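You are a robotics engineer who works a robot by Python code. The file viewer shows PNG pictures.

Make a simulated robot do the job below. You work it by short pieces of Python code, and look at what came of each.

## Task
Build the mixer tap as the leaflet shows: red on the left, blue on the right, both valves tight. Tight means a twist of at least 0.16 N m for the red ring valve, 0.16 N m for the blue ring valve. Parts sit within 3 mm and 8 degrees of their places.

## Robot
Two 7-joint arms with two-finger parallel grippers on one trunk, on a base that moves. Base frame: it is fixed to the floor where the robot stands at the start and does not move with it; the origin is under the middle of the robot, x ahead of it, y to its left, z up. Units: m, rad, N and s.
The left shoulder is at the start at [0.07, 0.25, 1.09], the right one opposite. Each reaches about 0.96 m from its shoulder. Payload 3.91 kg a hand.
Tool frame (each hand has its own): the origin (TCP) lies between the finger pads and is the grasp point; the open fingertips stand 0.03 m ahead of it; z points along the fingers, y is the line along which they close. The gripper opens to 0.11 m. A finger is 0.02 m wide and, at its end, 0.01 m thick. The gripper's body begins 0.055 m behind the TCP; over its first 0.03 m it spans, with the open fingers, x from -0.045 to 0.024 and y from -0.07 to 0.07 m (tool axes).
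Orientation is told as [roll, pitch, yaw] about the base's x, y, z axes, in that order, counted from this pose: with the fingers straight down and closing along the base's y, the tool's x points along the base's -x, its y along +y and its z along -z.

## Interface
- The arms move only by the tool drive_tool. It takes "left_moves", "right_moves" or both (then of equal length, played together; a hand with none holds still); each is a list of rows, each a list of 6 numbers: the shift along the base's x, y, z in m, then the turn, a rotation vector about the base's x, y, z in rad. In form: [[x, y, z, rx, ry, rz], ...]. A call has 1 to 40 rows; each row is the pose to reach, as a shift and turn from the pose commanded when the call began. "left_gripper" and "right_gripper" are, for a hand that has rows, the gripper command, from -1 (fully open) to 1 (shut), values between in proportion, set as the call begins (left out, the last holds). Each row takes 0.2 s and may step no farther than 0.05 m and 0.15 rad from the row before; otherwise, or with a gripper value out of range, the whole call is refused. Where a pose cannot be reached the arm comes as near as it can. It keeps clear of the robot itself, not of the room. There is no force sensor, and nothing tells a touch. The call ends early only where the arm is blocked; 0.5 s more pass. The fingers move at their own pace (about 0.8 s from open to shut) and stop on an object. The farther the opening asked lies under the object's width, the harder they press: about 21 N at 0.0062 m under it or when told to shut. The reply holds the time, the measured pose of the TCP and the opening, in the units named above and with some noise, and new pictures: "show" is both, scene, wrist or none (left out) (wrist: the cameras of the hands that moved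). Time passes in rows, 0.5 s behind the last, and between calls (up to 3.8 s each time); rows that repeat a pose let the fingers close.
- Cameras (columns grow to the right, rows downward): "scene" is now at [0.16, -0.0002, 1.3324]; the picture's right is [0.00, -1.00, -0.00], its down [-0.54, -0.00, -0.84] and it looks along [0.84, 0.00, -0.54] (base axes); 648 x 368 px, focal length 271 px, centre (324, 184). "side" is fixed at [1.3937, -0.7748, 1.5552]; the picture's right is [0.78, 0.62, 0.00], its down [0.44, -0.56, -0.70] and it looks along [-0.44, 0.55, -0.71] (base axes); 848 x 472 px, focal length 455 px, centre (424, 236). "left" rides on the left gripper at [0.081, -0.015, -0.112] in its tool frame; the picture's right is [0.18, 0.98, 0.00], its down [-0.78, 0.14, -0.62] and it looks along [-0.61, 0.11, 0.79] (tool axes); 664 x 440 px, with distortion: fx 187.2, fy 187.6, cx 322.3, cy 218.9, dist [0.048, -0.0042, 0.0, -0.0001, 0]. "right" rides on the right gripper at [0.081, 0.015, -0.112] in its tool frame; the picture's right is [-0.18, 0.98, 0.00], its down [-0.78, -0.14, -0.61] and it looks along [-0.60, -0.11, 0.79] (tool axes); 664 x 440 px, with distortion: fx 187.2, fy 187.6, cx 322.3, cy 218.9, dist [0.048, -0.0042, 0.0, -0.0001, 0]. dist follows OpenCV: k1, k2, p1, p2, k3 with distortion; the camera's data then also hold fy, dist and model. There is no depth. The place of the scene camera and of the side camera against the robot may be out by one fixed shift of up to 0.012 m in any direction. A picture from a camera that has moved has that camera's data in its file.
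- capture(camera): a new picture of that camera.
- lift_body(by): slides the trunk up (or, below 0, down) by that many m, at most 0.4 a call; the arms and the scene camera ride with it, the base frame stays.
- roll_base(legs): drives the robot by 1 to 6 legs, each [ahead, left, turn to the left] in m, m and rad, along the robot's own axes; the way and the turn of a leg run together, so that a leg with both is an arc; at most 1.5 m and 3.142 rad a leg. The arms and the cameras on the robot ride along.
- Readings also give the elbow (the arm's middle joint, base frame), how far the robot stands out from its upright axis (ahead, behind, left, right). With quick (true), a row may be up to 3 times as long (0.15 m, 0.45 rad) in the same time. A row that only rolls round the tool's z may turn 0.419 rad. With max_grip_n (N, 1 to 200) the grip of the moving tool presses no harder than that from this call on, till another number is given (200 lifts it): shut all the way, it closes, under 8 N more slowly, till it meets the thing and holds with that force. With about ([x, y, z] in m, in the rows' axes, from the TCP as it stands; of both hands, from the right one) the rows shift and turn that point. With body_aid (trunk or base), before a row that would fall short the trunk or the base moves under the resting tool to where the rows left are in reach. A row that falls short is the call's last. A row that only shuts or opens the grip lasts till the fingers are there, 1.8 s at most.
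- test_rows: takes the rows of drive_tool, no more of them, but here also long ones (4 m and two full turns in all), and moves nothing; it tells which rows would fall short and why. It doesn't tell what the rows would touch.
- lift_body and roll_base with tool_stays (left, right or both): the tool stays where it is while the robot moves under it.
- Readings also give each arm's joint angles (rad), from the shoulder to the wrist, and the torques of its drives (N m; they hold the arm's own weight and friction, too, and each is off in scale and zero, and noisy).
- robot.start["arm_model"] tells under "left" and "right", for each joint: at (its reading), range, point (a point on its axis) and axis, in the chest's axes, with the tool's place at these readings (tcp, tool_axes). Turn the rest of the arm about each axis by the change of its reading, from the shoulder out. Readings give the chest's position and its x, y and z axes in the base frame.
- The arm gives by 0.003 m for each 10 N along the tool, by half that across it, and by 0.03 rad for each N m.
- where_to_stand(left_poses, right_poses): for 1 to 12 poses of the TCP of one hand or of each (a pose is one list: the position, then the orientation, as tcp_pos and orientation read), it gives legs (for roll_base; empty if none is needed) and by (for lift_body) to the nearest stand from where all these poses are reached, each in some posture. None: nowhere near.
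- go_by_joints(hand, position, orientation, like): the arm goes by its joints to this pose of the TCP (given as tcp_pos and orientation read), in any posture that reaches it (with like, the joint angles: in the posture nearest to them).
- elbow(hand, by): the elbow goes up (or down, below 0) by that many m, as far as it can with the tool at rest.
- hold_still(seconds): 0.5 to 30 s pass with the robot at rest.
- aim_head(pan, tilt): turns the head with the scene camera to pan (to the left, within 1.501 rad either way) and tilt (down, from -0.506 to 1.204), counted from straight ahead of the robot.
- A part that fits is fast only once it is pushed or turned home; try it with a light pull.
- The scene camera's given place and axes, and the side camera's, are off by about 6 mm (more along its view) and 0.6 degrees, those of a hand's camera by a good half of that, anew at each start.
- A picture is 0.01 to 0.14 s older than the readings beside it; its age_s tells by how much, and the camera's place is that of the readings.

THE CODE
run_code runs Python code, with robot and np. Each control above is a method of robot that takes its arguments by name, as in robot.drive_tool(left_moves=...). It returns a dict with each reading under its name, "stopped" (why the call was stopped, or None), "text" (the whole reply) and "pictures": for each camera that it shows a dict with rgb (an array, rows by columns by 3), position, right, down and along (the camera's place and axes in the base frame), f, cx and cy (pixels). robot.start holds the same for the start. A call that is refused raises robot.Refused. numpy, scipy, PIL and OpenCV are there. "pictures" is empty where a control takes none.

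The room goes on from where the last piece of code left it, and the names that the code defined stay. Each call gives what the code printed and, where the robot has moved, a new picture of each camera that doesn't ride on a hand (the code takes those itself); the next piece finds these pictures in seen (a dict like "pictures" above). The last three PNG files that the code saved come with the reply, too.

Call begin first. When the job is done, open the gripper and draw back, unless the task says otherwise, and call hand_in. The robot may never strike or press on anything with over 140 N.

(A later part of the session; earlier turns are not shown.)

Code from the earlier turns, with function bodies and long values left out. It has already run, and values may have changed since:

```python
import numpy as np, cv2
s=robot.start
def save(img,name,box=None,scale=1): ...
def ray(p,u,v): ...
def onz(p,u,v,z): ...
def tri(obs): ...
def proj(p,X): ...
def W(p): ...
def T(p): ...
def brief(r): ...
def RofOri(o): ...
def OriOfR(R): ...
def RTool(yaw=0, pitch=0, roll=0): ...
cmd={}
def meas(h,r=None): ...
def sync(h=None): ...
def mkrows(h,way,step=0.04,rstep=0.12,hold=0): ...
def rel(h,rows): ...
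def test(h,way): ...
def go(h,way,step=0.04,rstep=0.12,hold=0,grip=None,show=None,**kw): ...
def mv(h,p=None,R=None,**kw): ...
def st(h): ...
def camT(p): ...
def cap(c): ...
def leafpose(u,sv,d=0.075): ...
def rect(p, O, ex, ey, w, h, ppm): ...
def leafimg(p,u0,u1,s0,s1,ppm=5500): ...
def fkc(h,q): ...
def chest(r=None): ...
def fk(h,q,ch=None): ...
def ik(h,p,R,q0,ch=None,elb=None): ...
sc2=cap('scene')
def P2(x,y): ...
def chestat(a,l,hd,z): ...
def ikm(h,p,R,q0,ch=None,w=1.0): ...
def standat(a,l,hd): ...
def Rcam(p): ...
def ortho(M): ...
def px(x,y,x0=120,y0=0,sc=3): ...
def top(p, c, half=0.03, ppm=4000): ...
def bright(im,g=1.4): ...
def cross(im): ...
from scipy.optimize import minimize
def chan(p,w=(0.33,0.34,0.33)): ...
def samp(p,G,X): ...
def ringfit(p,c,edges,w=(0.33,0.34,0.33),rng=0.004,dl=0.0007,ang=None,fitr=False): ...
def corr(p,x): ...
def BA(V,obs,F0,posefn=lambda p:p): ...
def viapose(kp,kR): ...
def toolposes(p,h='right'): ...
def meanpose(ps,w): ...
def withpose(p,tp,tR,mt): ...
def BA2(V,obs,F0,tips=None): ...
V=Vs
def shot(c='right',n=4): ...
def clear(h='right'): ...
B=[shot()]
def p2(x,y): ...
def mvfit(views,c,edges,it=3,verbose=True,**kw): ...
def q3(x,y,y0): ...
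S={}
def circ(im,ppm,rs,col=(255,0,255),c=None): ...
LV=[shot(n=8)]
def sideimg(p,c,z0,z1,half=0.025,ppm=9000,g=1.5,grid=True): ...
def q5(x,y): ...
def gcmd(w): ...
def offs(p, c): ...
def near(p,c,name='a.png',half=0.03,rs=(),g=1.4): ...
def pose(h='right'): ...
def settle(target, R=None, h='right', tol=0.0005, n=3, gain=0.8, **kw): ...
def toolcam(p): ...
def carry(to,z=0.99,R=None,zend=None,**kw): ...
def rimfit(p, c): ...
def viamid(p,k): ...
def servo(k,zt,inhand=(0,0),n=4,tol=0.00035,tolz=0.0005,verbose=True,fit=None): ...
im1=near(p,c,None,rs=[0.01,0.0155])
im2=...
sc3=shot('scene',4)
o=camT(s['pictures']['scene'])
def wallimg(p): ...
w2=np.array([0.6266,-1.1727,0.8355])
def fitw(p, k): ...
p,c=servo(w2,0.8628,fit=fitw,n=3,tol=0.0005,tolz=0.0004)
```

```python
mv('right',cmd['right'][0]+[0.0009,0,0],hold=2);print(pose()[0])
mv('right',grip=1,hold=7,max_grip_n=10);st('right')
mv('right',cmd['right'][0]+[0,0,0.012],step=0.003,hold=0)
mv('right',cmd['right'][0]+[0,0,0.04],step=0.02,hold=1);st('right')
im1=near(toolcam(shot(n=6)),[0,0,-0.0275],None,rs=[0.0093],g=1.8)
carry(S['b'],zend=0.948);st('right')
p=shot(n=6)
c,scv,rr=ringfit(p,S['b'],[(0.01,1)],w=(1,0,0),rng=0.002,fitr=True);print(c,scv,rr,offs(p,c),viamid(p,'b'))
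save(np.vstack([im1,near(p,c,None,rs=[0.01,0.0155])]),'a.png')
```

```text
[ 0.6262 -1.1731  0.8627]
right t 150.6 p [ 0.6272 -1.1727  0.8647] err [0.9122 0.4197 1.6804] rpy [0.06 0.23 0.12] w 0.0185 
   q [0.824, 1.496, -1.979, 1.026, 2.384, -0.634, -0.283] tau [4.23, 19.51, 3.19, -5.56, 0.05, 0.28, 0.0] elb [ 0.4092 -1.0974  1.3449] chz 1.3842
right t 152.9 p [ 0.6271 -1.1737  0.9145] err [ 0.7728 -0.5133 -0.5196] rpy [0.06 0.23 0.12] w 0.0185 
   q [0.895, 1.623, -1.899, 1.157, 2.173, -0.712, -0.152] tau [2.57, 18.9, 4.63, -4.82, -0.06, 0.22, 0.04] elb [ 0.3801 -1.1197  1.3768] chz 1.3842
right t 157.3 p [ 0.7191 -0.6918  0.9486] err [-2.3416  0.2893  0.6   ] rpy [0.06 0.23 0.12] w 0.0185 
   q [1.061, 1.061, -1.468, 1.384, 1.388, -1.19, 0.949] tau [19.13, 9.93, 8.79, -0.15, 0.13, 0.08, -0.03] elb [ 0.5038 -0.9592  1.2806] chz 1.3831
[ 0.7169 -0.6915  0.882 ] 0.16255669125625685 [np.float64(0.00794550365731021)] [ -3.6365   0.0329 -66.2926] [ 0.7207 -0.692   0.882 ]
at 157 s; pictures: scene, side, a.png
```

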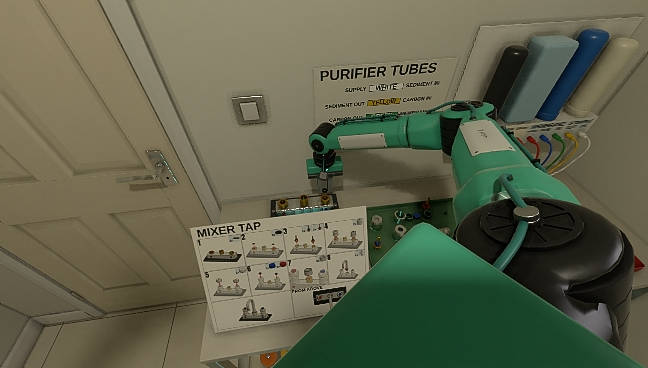

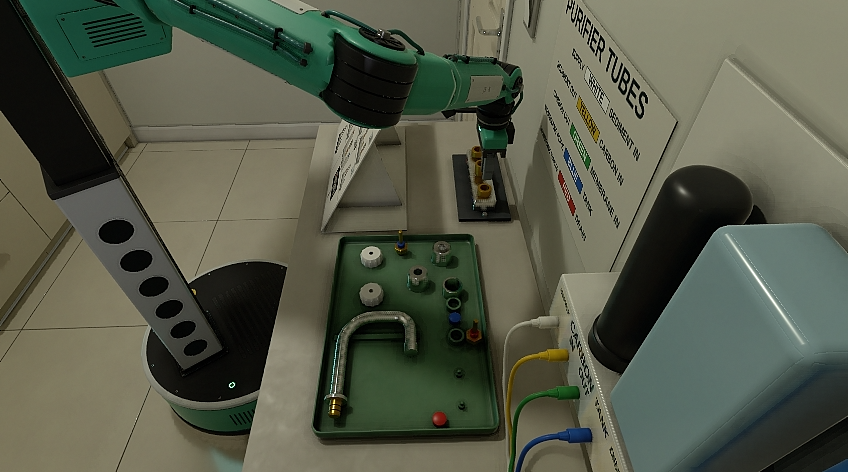

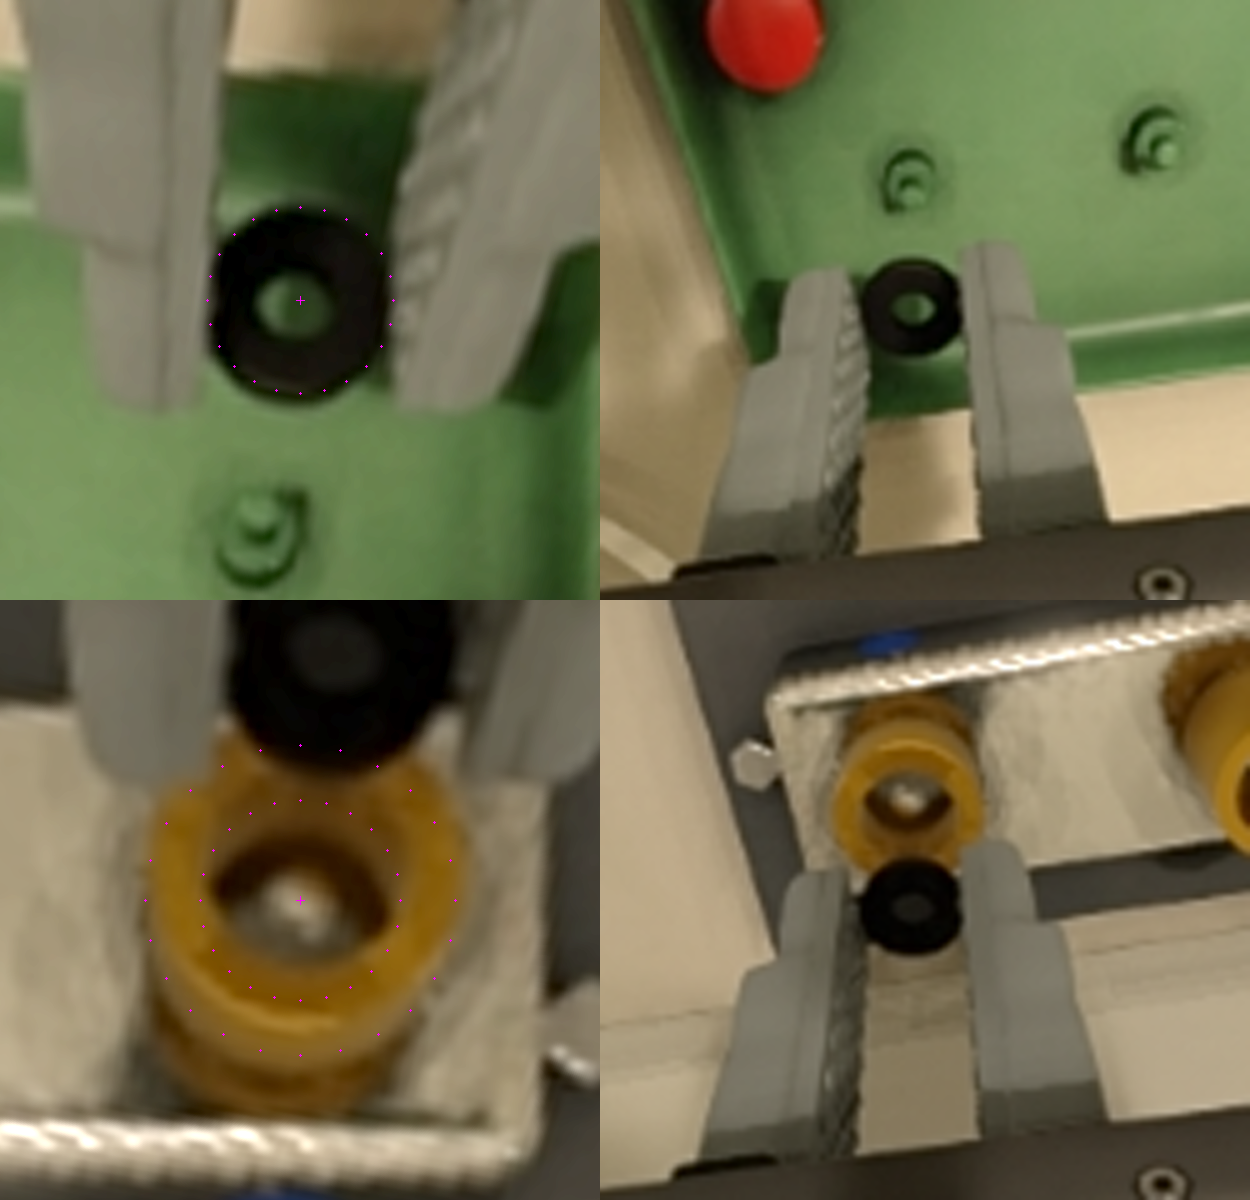

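```python
mv('right',cmd['right'][0]+[0,0,-0.028],step=0.01,hold=2)
p,c=servo('b',0.9155,(0.0003,0.0001),tol=0.0003,tolz=0.0008)
p,c=servo('b',0.9135,(0.0003,0.0001),n=3,tol=0.0003,tolz=0.0006);st('right')
_=near(p,c,rs=[0.01,0.0155])
```

```text
servo [-0.13   -0.6083 -4.063 ] [ 0.7204 -0.692   0.9196] [ 0.7206 -0.6925  0.882 ]
servo [0.1666 0.4949 0.03  ] [ 0.7212 -0.6925  0.9155] [ 0.7217 -0.6919  0.882 ]
servo [ 0.1298  0.4598 -0.1189] [ 0.7213 -0.6923  0.9156] [ 0.7218 -0.6918  0.882 ]
servo [-0.0805 -0.79   -0.2744] [ 0.7214 -0.6913  0.9158] [ 0.7216 -0.692   0.882 ]
servo [-0.2738  0.0249  0.2979] [ 0.7209 -0.6918  0.9152] [ 0.7209 -0.6917  0.882 ]
servo [-0.2795  0.0377 -1.7021] [ 0.7209 -0.6918  0.9152] [ 0.7209 -0.6917  0.882 ]
servo [-0.6322 -0.5039  0.001 ] [ 0.7212 -0.6917  0.9135] [ 0.7209 -0.6921  0.882 ]
servo [ 0.5919  0.4806 -0.1831] [ 0.7205 -0.6925  0.9137] [ 0.7214 -0.6919  0.882 ]
servo [ 0.556   0.3354 -0.1261] [ 0.7207 -0.6922  0.9136] [ 0.7215 -0.6918  0.882 ]
right t 163.6 p [ 0.7199 -0.6915  0.9135] err [-1.3839  0.9266 -0.1895] rpy [0.06 0.23 0.12] w 0.0185 
   q [1.033, 1.025, -1.503, 1.323, 1.389, -1.124, 0.934] tau [18.99, 9.3, 8.26, -0.24, 0.05, 0.15, 0.02] elb [ 0.5004 -0.9489  1.2689] chz 1.3832
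at 164 s; pictures: scene, side, a.png
```

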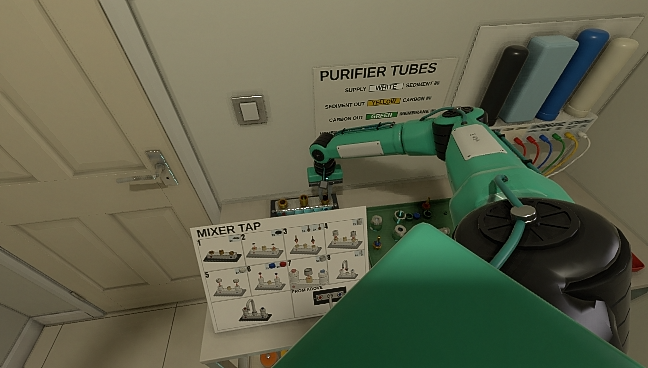

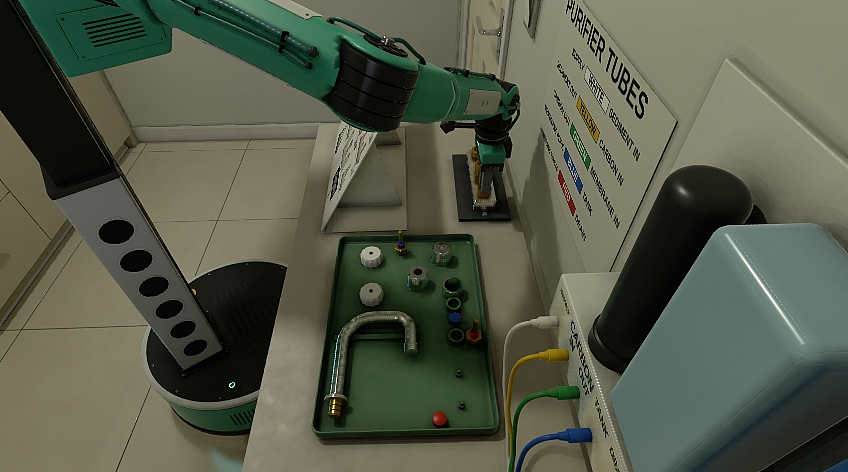

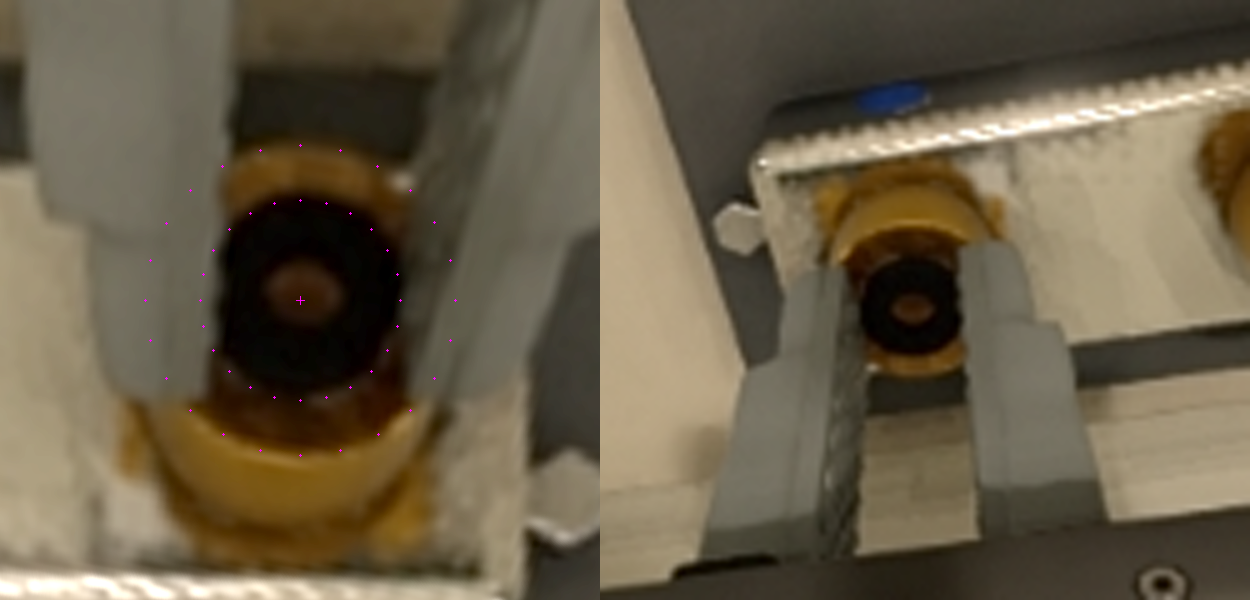

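```python
def fine(k,zt,inhand=(0,0),n=10,tol=0.0004,tolz=0.0007,gain=0.45,fit=None):
    for i in range(n+1):
        p=shot(n=3);c=(fit or viamid)(p,k);e=np.r_[c[:2]-p['P'][:2]-np.array(inhand),zt-p['P'][2]]
        print('fine',(e*1000).round(2),end='; ')
        ok=np.linalg.norm(e[:2])<tol and abs(e[2])<tolz
        if ok or i==n:break
        mv('right',cmd['right'][0]+e*[gain,gain,0.7],step=0.004,hold=1)
    print();return p,c,ok
p,c,ok=fine('b',0.9131,(0.0003,0.0001));st('right')
if ok:
    mv('right',grip=gcmd(0.024),hold=5)
    p=shot(n=6);c=viamid(p,'b')
im1=near(p,c,'a.png',rs=[0.01,0.0155],g=1.8)
```

```text
fine [ 0.56  0.34 -0.53]; fine [ 0.63  0.11 -0.67]; fine [-0.31 -0.19  0.17]; 
right t 164.8 p [ 0.7214 -0.6912  0.9131] err [-0.3767  0.9904  0.2469] rpy [ 0.    0.34 -0.05] w 0.0185 
   q [1.033, 1.021, -1.503, 1.316, 1.391, -1.124, 0.93] tau [18.7, 9.62, 8.48, 0.1, 0.07, 0.5, 0.05] elb [ 0.5044 -0.9479  1.2692] chz 1.3832
at 167 s; pictures: scene, side, a.png
```

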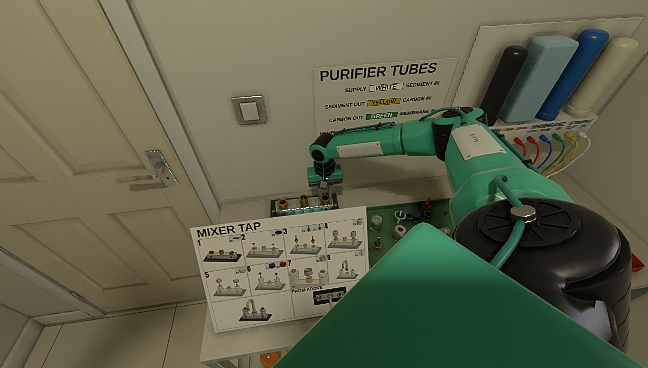

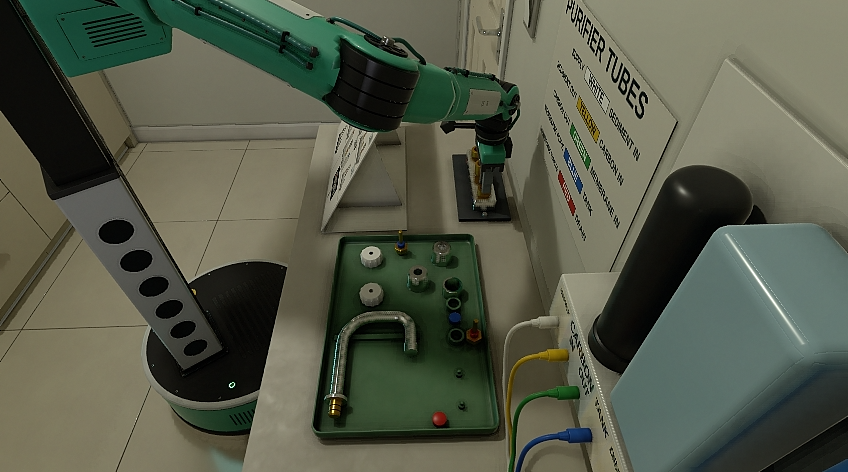

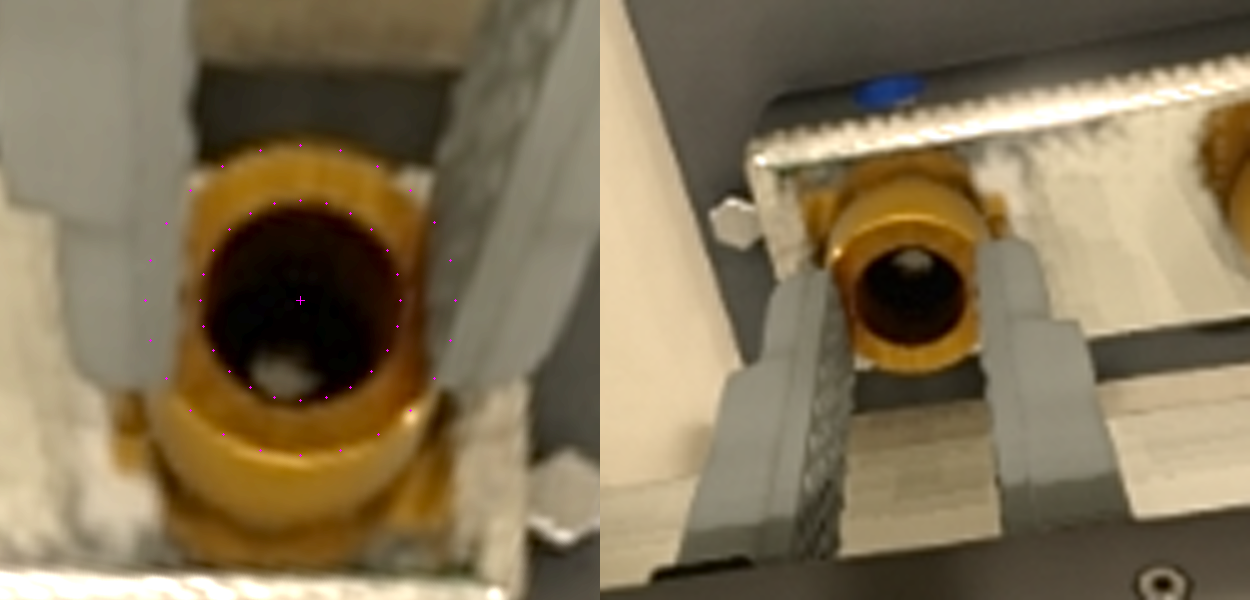

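```python
go('right',[(cmd['right'][0]+[0,0,0.03],None)],step=0.015)
go('right',[([0.70,-0.70,1.0],None),([0.62,-0.86,1.02],None),([0.50,-1.02,1.08],None)],grip=gcmd(0.045),hold=1)
ims=[];G={}
for yaw in(0,30,60,90,-30,-60,-90):
    mv('right',None,RTool(yaw),hold=2,rstep=0.14)
    q=shot('side',3);P=meas('right')[0];G[yaw]=(q,P)
    im=np.ascontiguousarray(bright(rect(q,P+[-0.13,0,0.26],[1,0,0],[0,0,-1],0.26,0.32,1400),1.3))
    for d in(0,0.05,0.07,0.085):
        X=int((0.13+d)*1400);cv2.line(im,(X,0),(X,im.shape[0]),(255,255,0),1)
    ims.append(im)
ims.append(ims[0]*0)
save(np.vstack([np.hstack(ims[:4]),np.hstack(ims[4:])]),'a.png')
mv('right',None,RTool(0),rstep=0.14)
```

```text
at 186 s; pictures: scene, side, a.png
```

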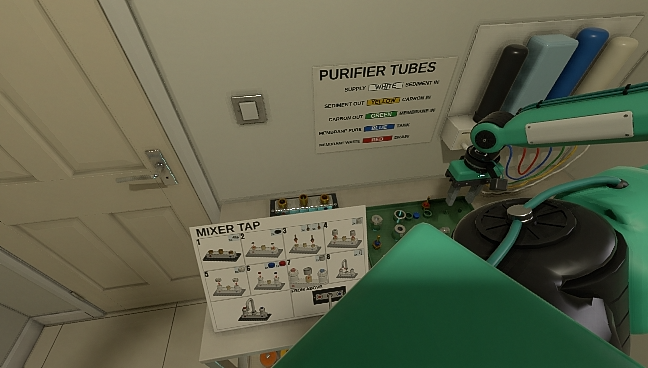

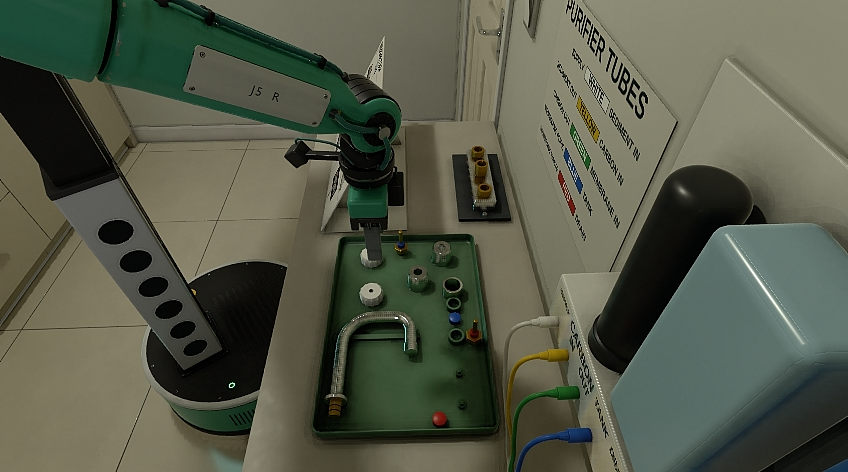

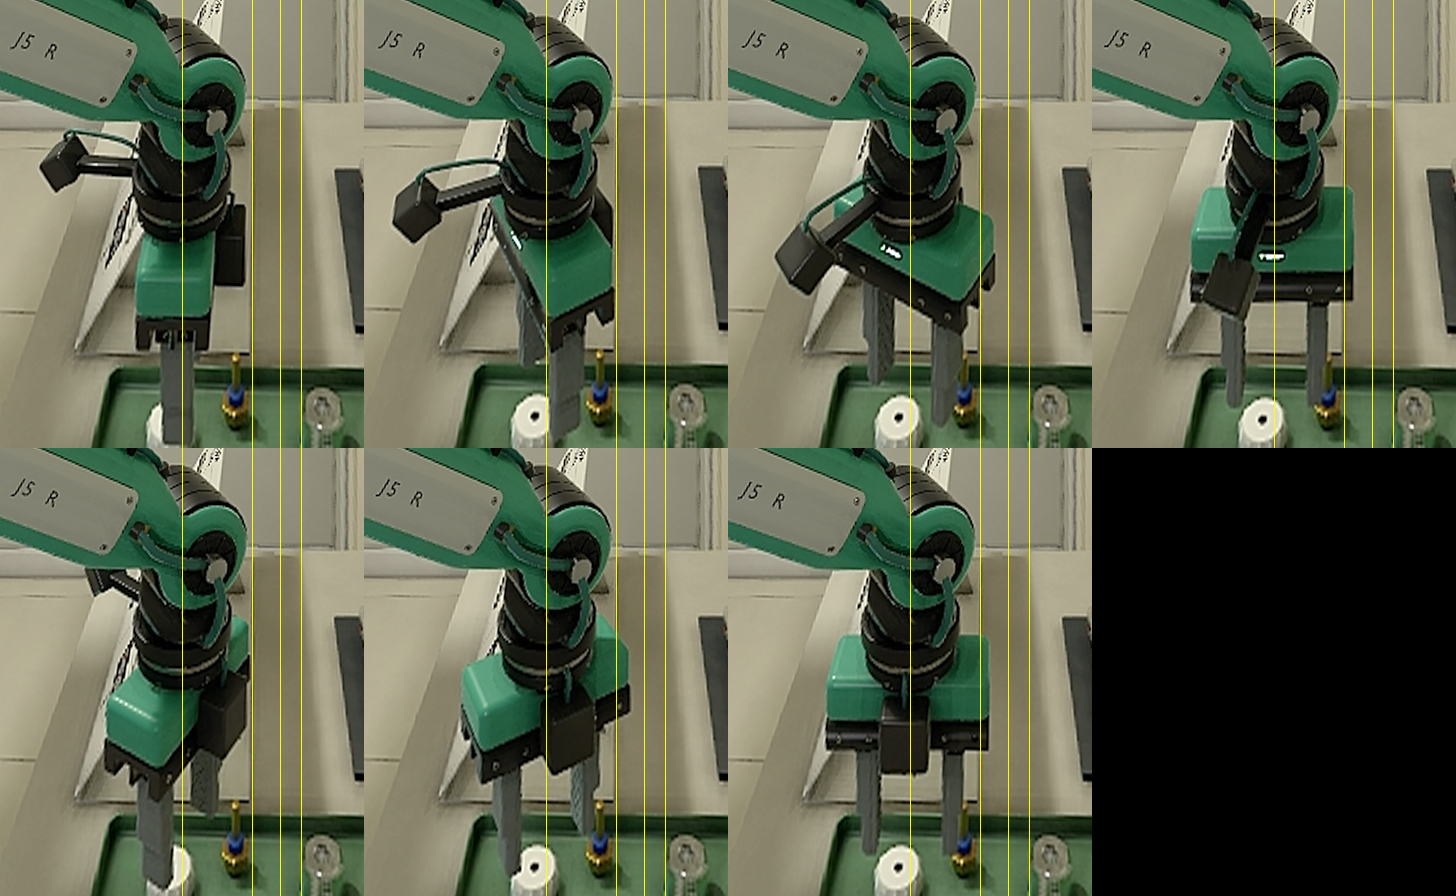

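```python
def wimg(p,a): return bright(rect(p,[a,-0.6,1.12],[0,-1,0],[0,0,-1],0.45,0.33,1200),1.2)
save(np.hstack([wimg(B[0],0.81),wimg(B[1],0.81),wimg(B[4],0.81)]),'a.png')
# table height from the plate and the wall foot seen from two heights
for p in (B[0],B[1],B[2],B[3],LV[0],LV[1]):
    pass
ims=[bright(rect(p,[0.84,l0,0.82],[0,-1,0],[-1,0,0],0.06,0.07,3500),1.2) for p,l0 in[(B[0],-0.75),(B[1],-0.75),(B[3],-0.40),(B[4],-0.43),(LV[0],-1.1),(LV[1],-0.9)]]
save(np.hstack(ims),'b.png')
```

```text
at 186 s; pictures: a.png, b.png
```

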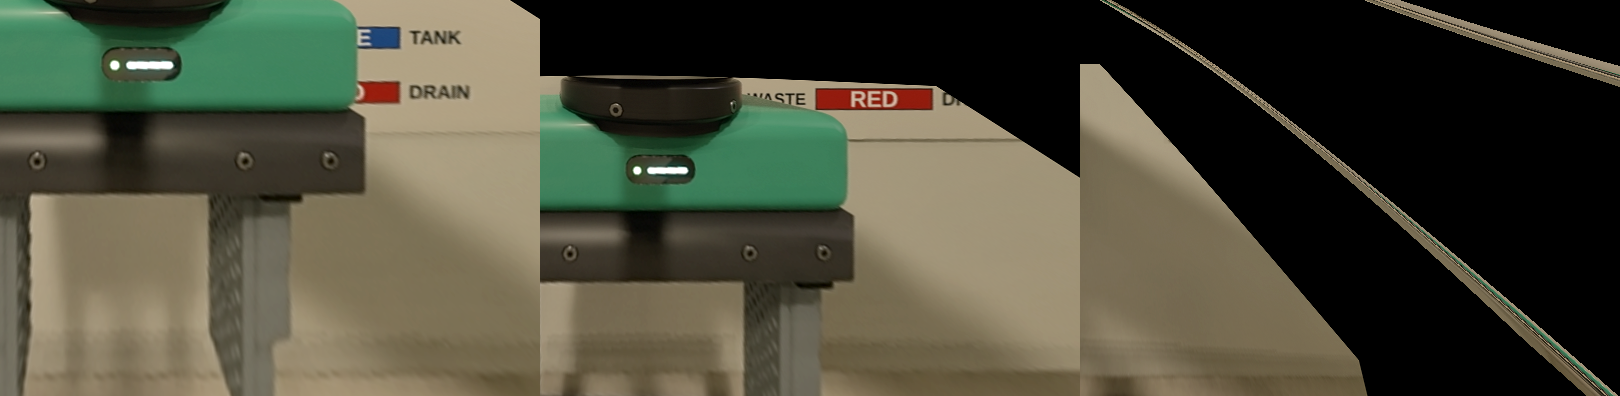

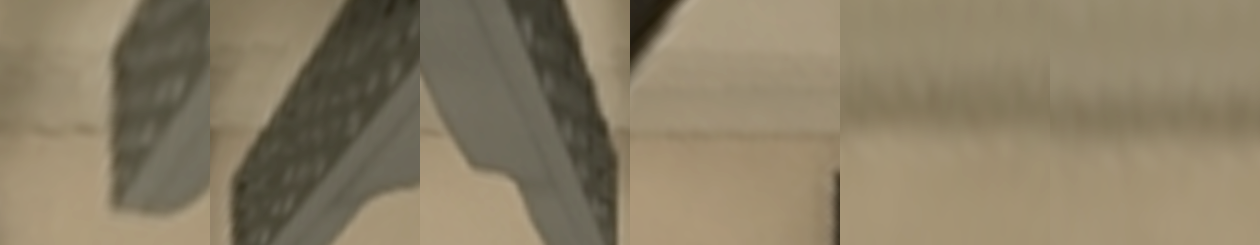

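```python
go('right',[([0.62,-0.86,1.02],None),([0.70,-0.70,0.99],None),([0.715,-0.612,0.96],RTool(60)),(None,RTool(90))],hold=2,rstep=0.14);st('right')
p=shot(n=10)
ims=[circ(cross(bright(top(p,S['b']-[0,0,dz],0.017,12000),2.6)),12000,[0.0093,0.0035]) for dz in(0.0,0.013)]
c,_,_=ringfit(p,S['b'],[(0.01,1)],w=(1,0,0),rng=0.002);print(c);B.append(p)
go('right',[([0.715,-0.62,0.96],RTool(0)),(None,RTool(-90))],hold=2,rstep=0.14);st('right')
p=shot(n=10);B.append(p)
c,_,_=ringfit(p,S['r'],[(0.01,1)],w=(1,0,0),rng=0.002);print(c)
ims+=[circ(cross(bright(top(p,S['r']-[0,0,dz],0.017,12000),2.6)),12000,[0.0093,0.0035]) for dz in(0.0,0.013)]
save(np.hstack(ims),'a.png')
mv('right',[0.70,-0.66,0.98],RTool(0),rstep=0.14)
carry([0.655,-1.0535],zend=0.94);st('right')
pv=shot(n=8)
def hexdraw(im,ppm,af,ang):
    im=np.ascontiguousarray(im);h,w=im.shape[:2];Rr=af/np.sqrt(3)
    for k in range(6):
        t=np.radians(ang+60*k);a,l=Rr*np.cos(t),Rr*np.sin(t)
        cv2.drawMarker(im,(int(round(w/2-l*ppm)),int(round(h/2-a*ppm))),(0,255,255),cv2.MARKER_CROSS,9,1)
    return im
hv=np.array([0.6582,-1.0535,0.8455])
save(np.hstack([cross(bright(top(q,hv,0.025,10000),1.6)) for q in(pv,V[9],V[14])]),'b.png')
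```

```text
right t 191.7 p [ 0.7148 -0.6113  0.9596] err [-0.1518  0.6729 -0.4   ] rpy [ 0.29  0.06 90.13] w 0.0448 
   q [1.154, 0.929, -1.532, 1.354, 1.386, -1.23, -0.513] tau [21.79, 7.13, 8.94, 0.08, 0.08, 0.1, 0.03] elb [ 0.5267 -0.9066  1.2811] chz 1.3836
[ 0.7219 -0.6921  0.882 ]
right t 197.0 p [ 0.7165 -0.6194  0.9597] err [ 1.4786  0.5734 -0.3   ] rpy [ -0.17   0.17 -89.77] w 0.0448 
   q [1.049, 0.937, -1.377, 1.361, 1.316, -1.279, 2.604] tau [21.28, 8.0, 8.84, 0.67, 0.0, 0.18, -0.02] elb [ 0.5174 -0.9168  1.2638] chz 1.3865
[ 0.7245 -0.5414  0.882 ]
right t 204.1 p [ 0.6545 -1.0544  0.9406] err [-0.467  -0.9172  0.6   ] rpy [-0.06  0.34  0.18] w 0.0448 
   q [0.784, 1.616, -1.56, 1.391, 1.787, -0.822, 0.291] tau [5.07, 19.43, 6.87, -2.96, -0.06, 0.21, 0.06] elb [ 0.3866 -1.1182  1.3828] chz 1.3816
at 204 s; pictures: scene, side, a.png, b.png
```

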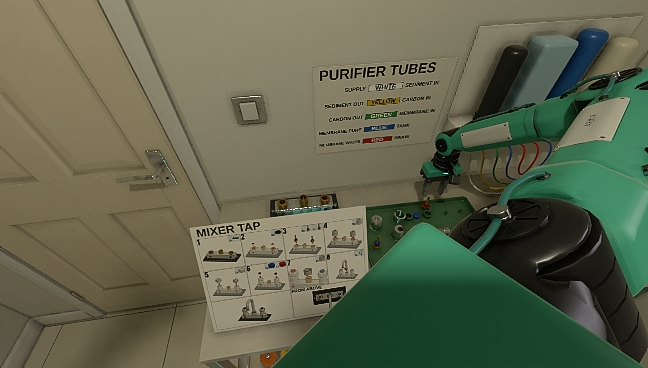

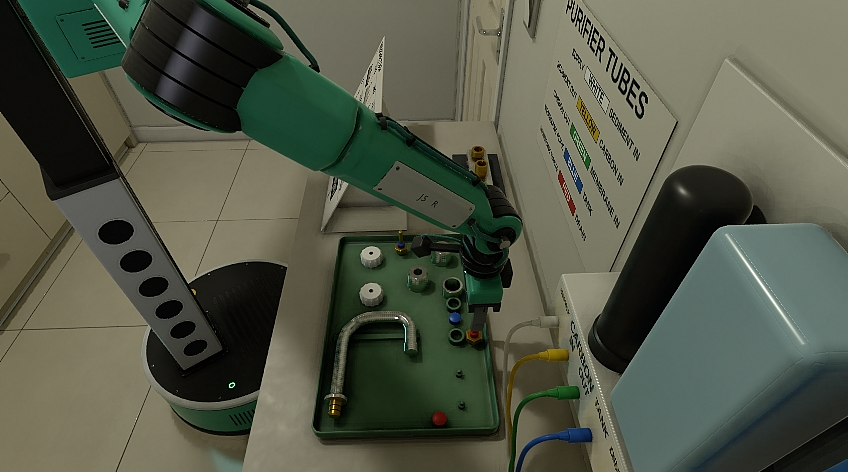

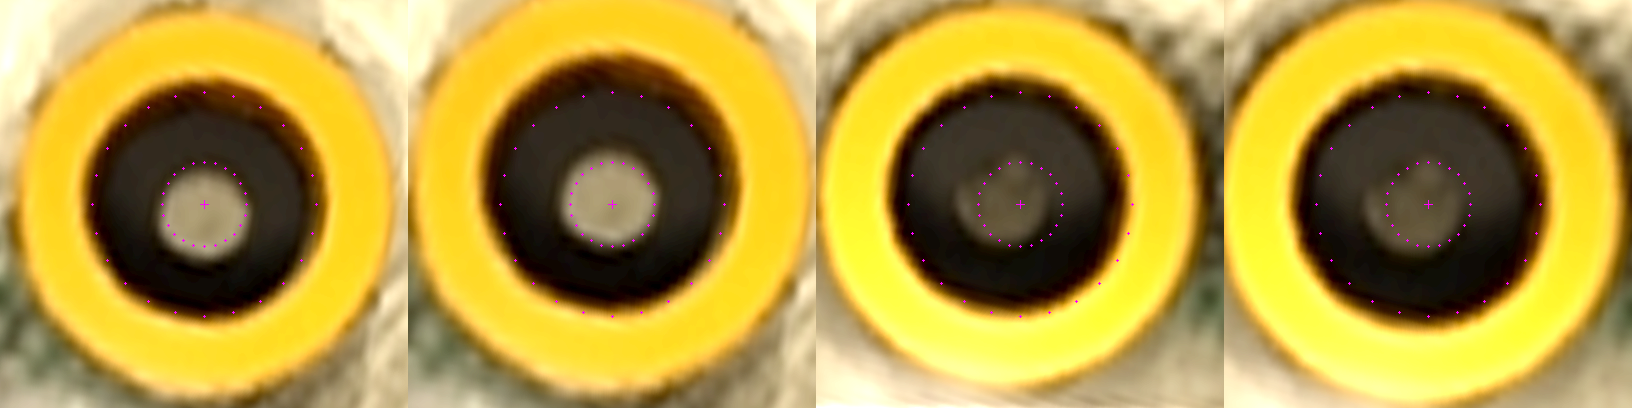

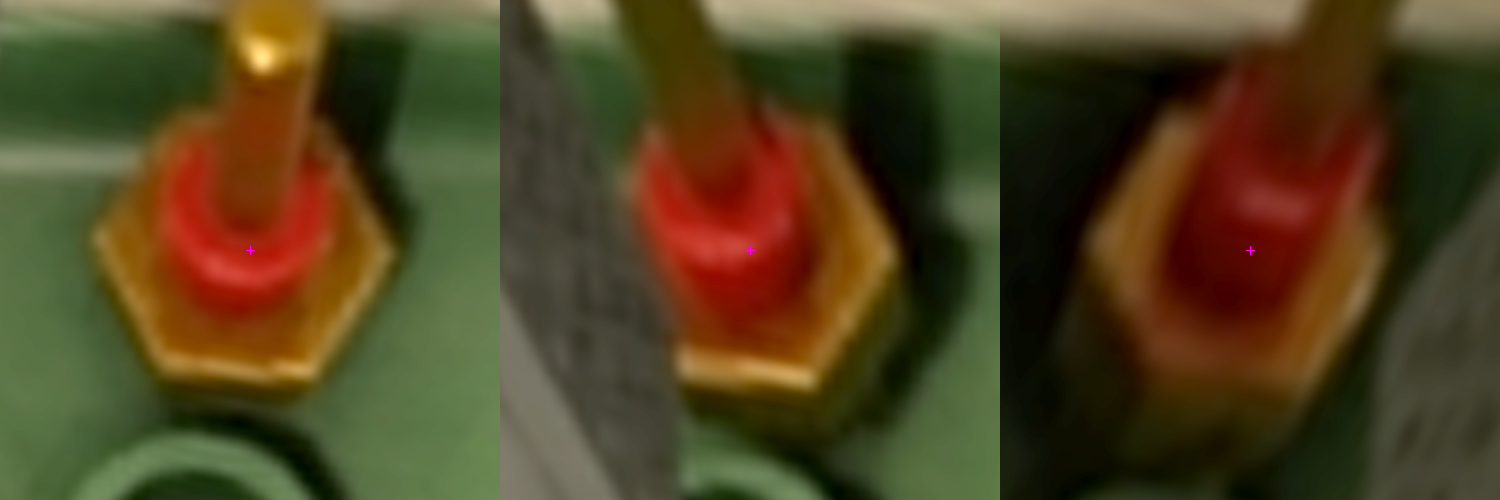

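```python
def hexfit(p,c,ang,af=0.026,w=(1,0,0),rng=0.0015):
    # top face of a hexagon: edges on the side away from the camera are silhouettes, all show a bright chamfer; use brass-vs-rest contrast
    img=np.asarray(p['rgb'],float);G=img[...,0]-0.9*img[...,1]+0.3*(img[...,0]-img[...,2])
    t=np.linspace(-0.4,0.4,9)*af/np.sqrt(3)
    def sc(x):
        cc=np.array([c[0]+x[0]/1000,c[1]+x[1]/1000,c[2]]);tot=0
        for k in range(6):
            th=np.radians(ang+x[2]+60*k);n=np.array([np.cos(th),np.sin(th),0]);tt=np.array([-n[1],n[0],0])
            X=cc+n*af/2+t[:,None]*tt
            v=samp(p,G,np.stack([X-n*0.0008,X+n*0.0008]));tot+=np.mean(np.tanh((v[0]-v[1])/25))
        return -tot
    o=minimize(sc,[0,0,0],method='Nelder-Mead',options={'initial_simplex':np.vstack([np.zeros(3),np.diag([0.7,0.7,3])]),'xatol':0.02})
    return np.array([c[0]+o.x[0]/1000,c[1]+o.x[1]/1000,c[2]]),ang+o.x[2],-o.fun
hv=np.array([0.6585,-1.0529,0.8455])
print(hexfit(pv,hv,56.7))
go('right',[([hv[0],hv[1],0.935],RTool(-33.3))],hold=1,grip=gcmd(0.038))
mv('right',[hv[0],hv[1],0.885],step=0.015,hold=2);st('right')
p=shot(n=6);c,ang,scv=hexfit(p,hv,56.7);print(c,ang,scv,offs(p,c))
save(np.hstack([hexdraw(cross(bright(top(p,c,0.03,10000),1.6)),10000,0.026,ang+30),cv2.resize(bright(p['rgb'][130:250,260:390],1.4),(650,600),interpolation=cv2.INTER_CUBIC)]),'a.png')
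```

```text
(array([ 0.6583, -1.0528,  0.8455]), np.float64(58.2055621667657), np.float64(4.24011253160298))
right t 207.0 p [ 0.6587 -1.0525  0.8856] err [0.2054 0.4425 0.6   ] rpy [ -0.17   0.34 -33.11] w 0.0377 
   q [0.7, 1.508, -1.567, 1.276, 1.838, -0.737, 0.829] tau [6.24, 21.11, 5.82, -3.34, -0.01, 0.14, 0.04] elb [ 0.4068 -1.0985  1.348 ] chz 1.3816
[ 0.6589 -1.0526  0.8455] 55.753892585951185 4.175825394558526 [  0.5244   0.0284 -40.0335]
at 207 s; pictures: scene, side, a.png
```

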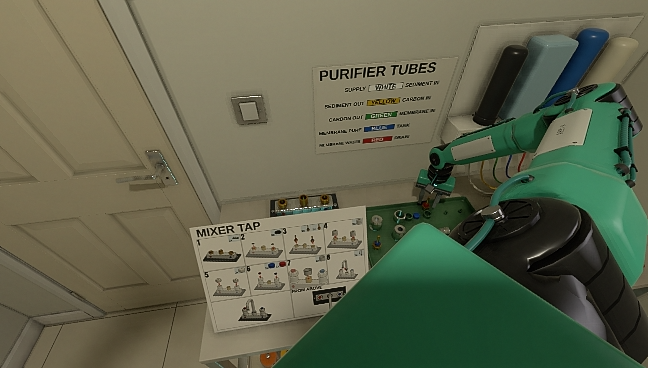

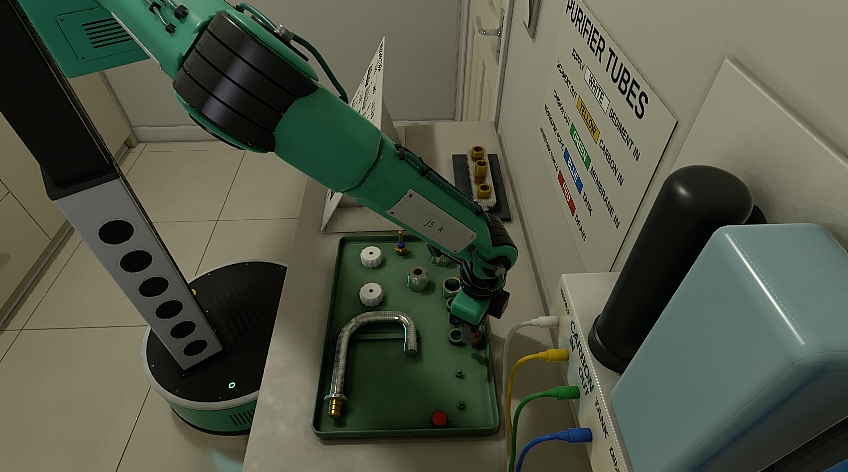

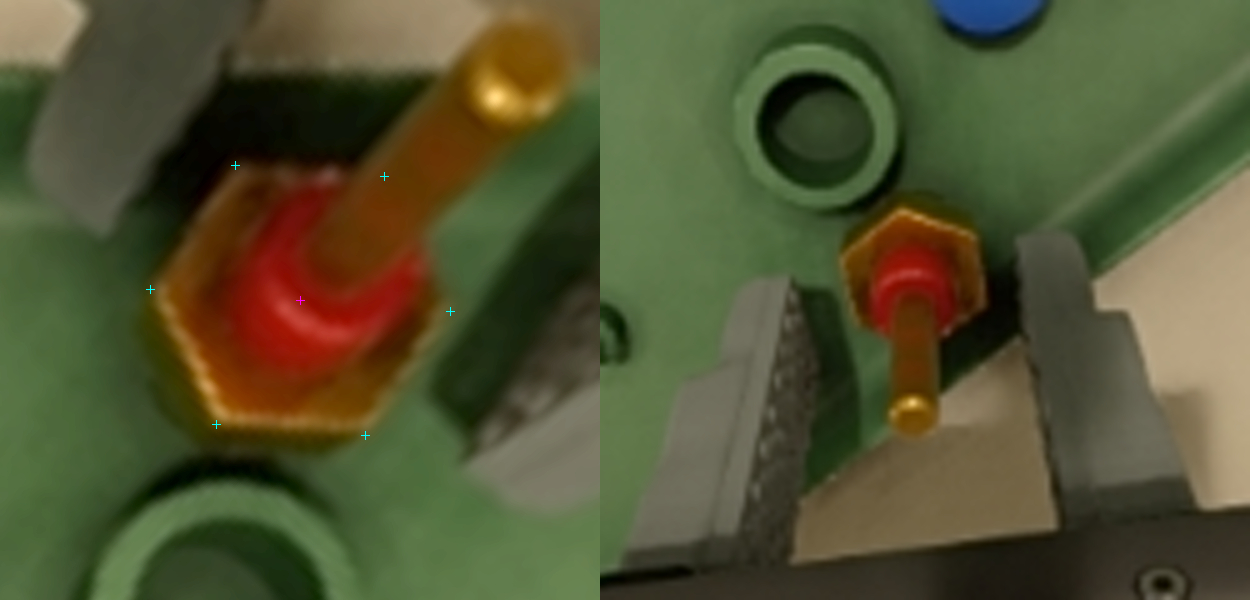

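```python
mv('right',cmd['right'][0]+[0.0004,0,-0.0163],RTool(-32.6),step=0.005,hold=2,grip=gcmd(0.034));st('right')
p=shot(n=4);c,ang,scv=hexfit(p,hv,57.4);print(c,ang,scv,offs(p,c))
mv('right',grip=1,hold=7,max_grip_n=6);st('right')
mv('right',grip=1,hold=3,max_grip_n=200);st('right')
pg=shot(n=4);print(pg['P'])
mv('right',cmd['right'][0]+[0,0,0.012],step=0.004)
mv('right',cmd['right'][0]+[0,0,0.05],step=0.02,hold=1);st('right')
p=shot(n=6);tc=toolcam(p)
zh=0.8455-pg['P'][2];c,ang,scv=hexfit(tc,[0,0,zh],90);print('in hand',c*1000,ang)
save(np.hstack([hexdraw(cross(bright(top(tc,c,0.03,10000),1.6)),10000,0.026,ang+30),cv2.resize(bright(p['rgb'][130:250,260:390],1.4),(650,600),interpolation=cv2.INTER_CUBIC)]),'a.png')
```

```text
right t 208.6 p [ 0.6583 -1.0536  0.8684] err [-0.6048 -0.6537 -0.3   ] rpy [  0.     0.23 -32.42] w 0.0335 
   q [0.679, 1.477, -1.573, 1.237, 1.862, -0.71, 0.798] tau [7.11, 20.59, 5.85, -3.64, -0.1, 0.3, 0.11] elb [ 0.411  -1.0898  1.3369] chz 1.3816
[ 0.6584 -1.0527  0.8455] 56.110610238096605 3.79690211515088 [ -0.149    0.6578 -23.1693]
right t 210.8 p [ 0.6582 -1.0536  0.8683] err [-0.6697 -0.7298 -0.4   ] rpy [  0.     0.46 -32.54] w 0.0287 
   q [0.679, 1.477, -1.573, 1.236, 1.864, -0.714, 0.796] tau [6.9, 21.24, 5.89, -3.45, 0.03, 0.13, 0.03] elb [ 0.411  -1.0898  1.3369] chz 1.3816
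right t 211.7 p [ 0.6588 -1.0536  0.8683] err [-0.1058 -0.6854 -0.4   ] rpy [  0.11   0.23 -32.36] w 0.0285 
   q [0.679, 1.477, -1.571, 1.236, 1.862, -0.712, 0.796] tau [7.48, 21.36, 5.69, -3.26, -0.03, 0.18, 0.07] elb [ 0.411  -1.0898  1.3369] chz 1.3816
[ 0.6589 -1.0534  0.8686]
right t 213.9 p [ 0.6591 -1.0533  0.931 ] err [ 0.154  -0.3812  0.3   ] rpy [  0.11   0.23 -32.36] w 0.0285 
   q [0.723, 1.595, -1.511, 1.367, 1.801, -0.806, 0.85] tau [6.14, 20.41, 7.09, -3.66, 0.09, 0.06, -0.01] elb [ 0.389  -1.1103  1.3765] chz 1.3816
in hand [ -1.0992   0.7722 -23.0786] 87.7274201227029
at 214 s; pictures: scene, side, a.png
```

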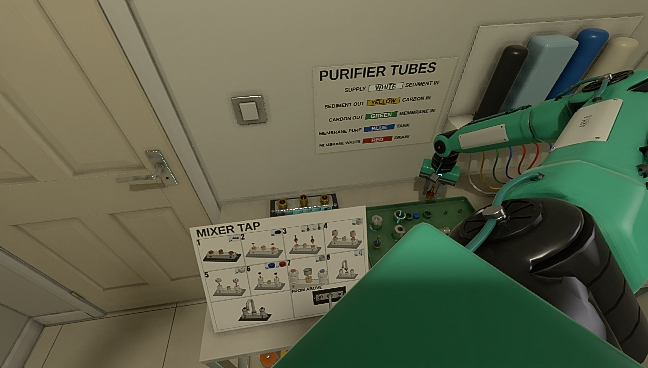

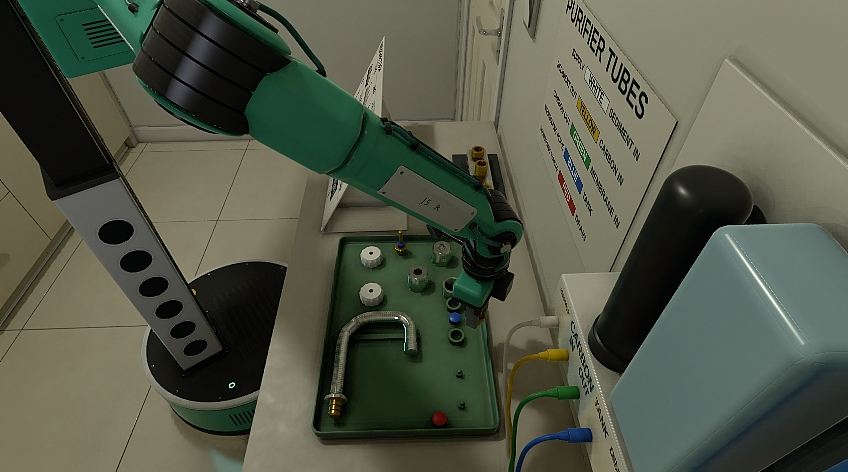

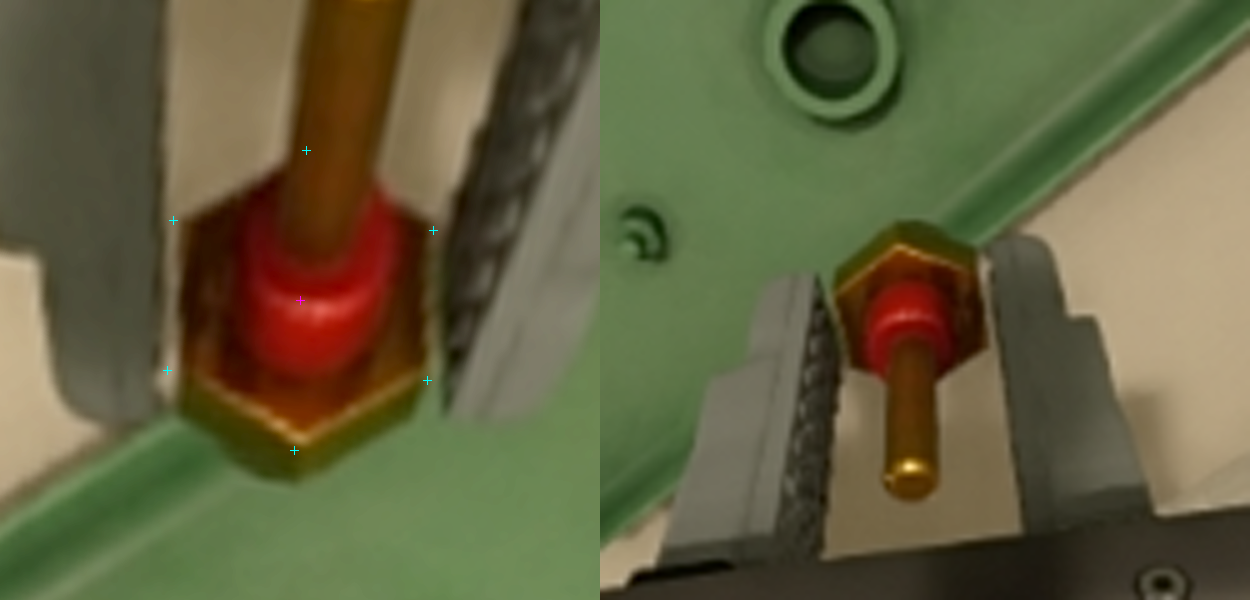

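```python
print('tip',onz(tc,321.6,225.2,zh+0.0425)*1000)
carry(S['r'],z=1.0,R=RTool(0),zend=0.945);st('right')
ih=(-0.0008,0.0002)
p,c=servo('r',0.9325,ih,n=2,tol=0.0005,tolz=0.001)
p,c,ok=fine('r',0.9305,ih,tol=0.0004);st('right')
_=near(p,c,rs=[0.01,0.0155])
```

```text
tip [-1.3208  0.2406 19.4214]
right t 218.9 p [ 0.724  -0.5429  0.9469] err [ 0.2491 -0.4641  1.9   ] rpy [0.06 0.06 0.12] w 0.0285 
   q [1.054, 0.744, -1.332, 1.189, 1.262, -1.319, 1.042] tau [23.68, 6.29, 8.89, 0.85, 0.08, 0.19, 0.02] elb [ 0.5247 -0.8452  1.2387] chz 1.3829
servo [  0.4055  -0.0649 -13.5442] [ 0.7242 -0.5426  0.946 ] [ 0.7238 -0.5425  0.882 ]
servo [-0.5647  0.9301  1.2569] [ 0.7244 -0.5428  0.9312] [ 0.7231 -0.5417  0.882 ]
servo [ 0.7765 -0.2811 -0.8137] [ 0.7238 -0.5422  0.9333] [ 0.7238 -0.5423  0.882 ]
fine [ 0.79 -0.28 -2.81]; fine [ 0.11 -0.   -0.37]; 
right t 221.5 p [ 0.7238 -0.5419  0.9311] err [-0.1875 -0.0985  0.357 ] rpy [0.06 0.06 0.12] w 0.0285 
   q [1.035, 0.728, -1.332, 1.162, 1.255, -1.299, 1.031] tau [23.82, 7.28, 8.48, 1.29, 0.03, 0.23, 0.0] elb [ 0.5204 -0.8394  1.2294] chz 1.3828
at 222 s; pictures: scene, side, a.png
```

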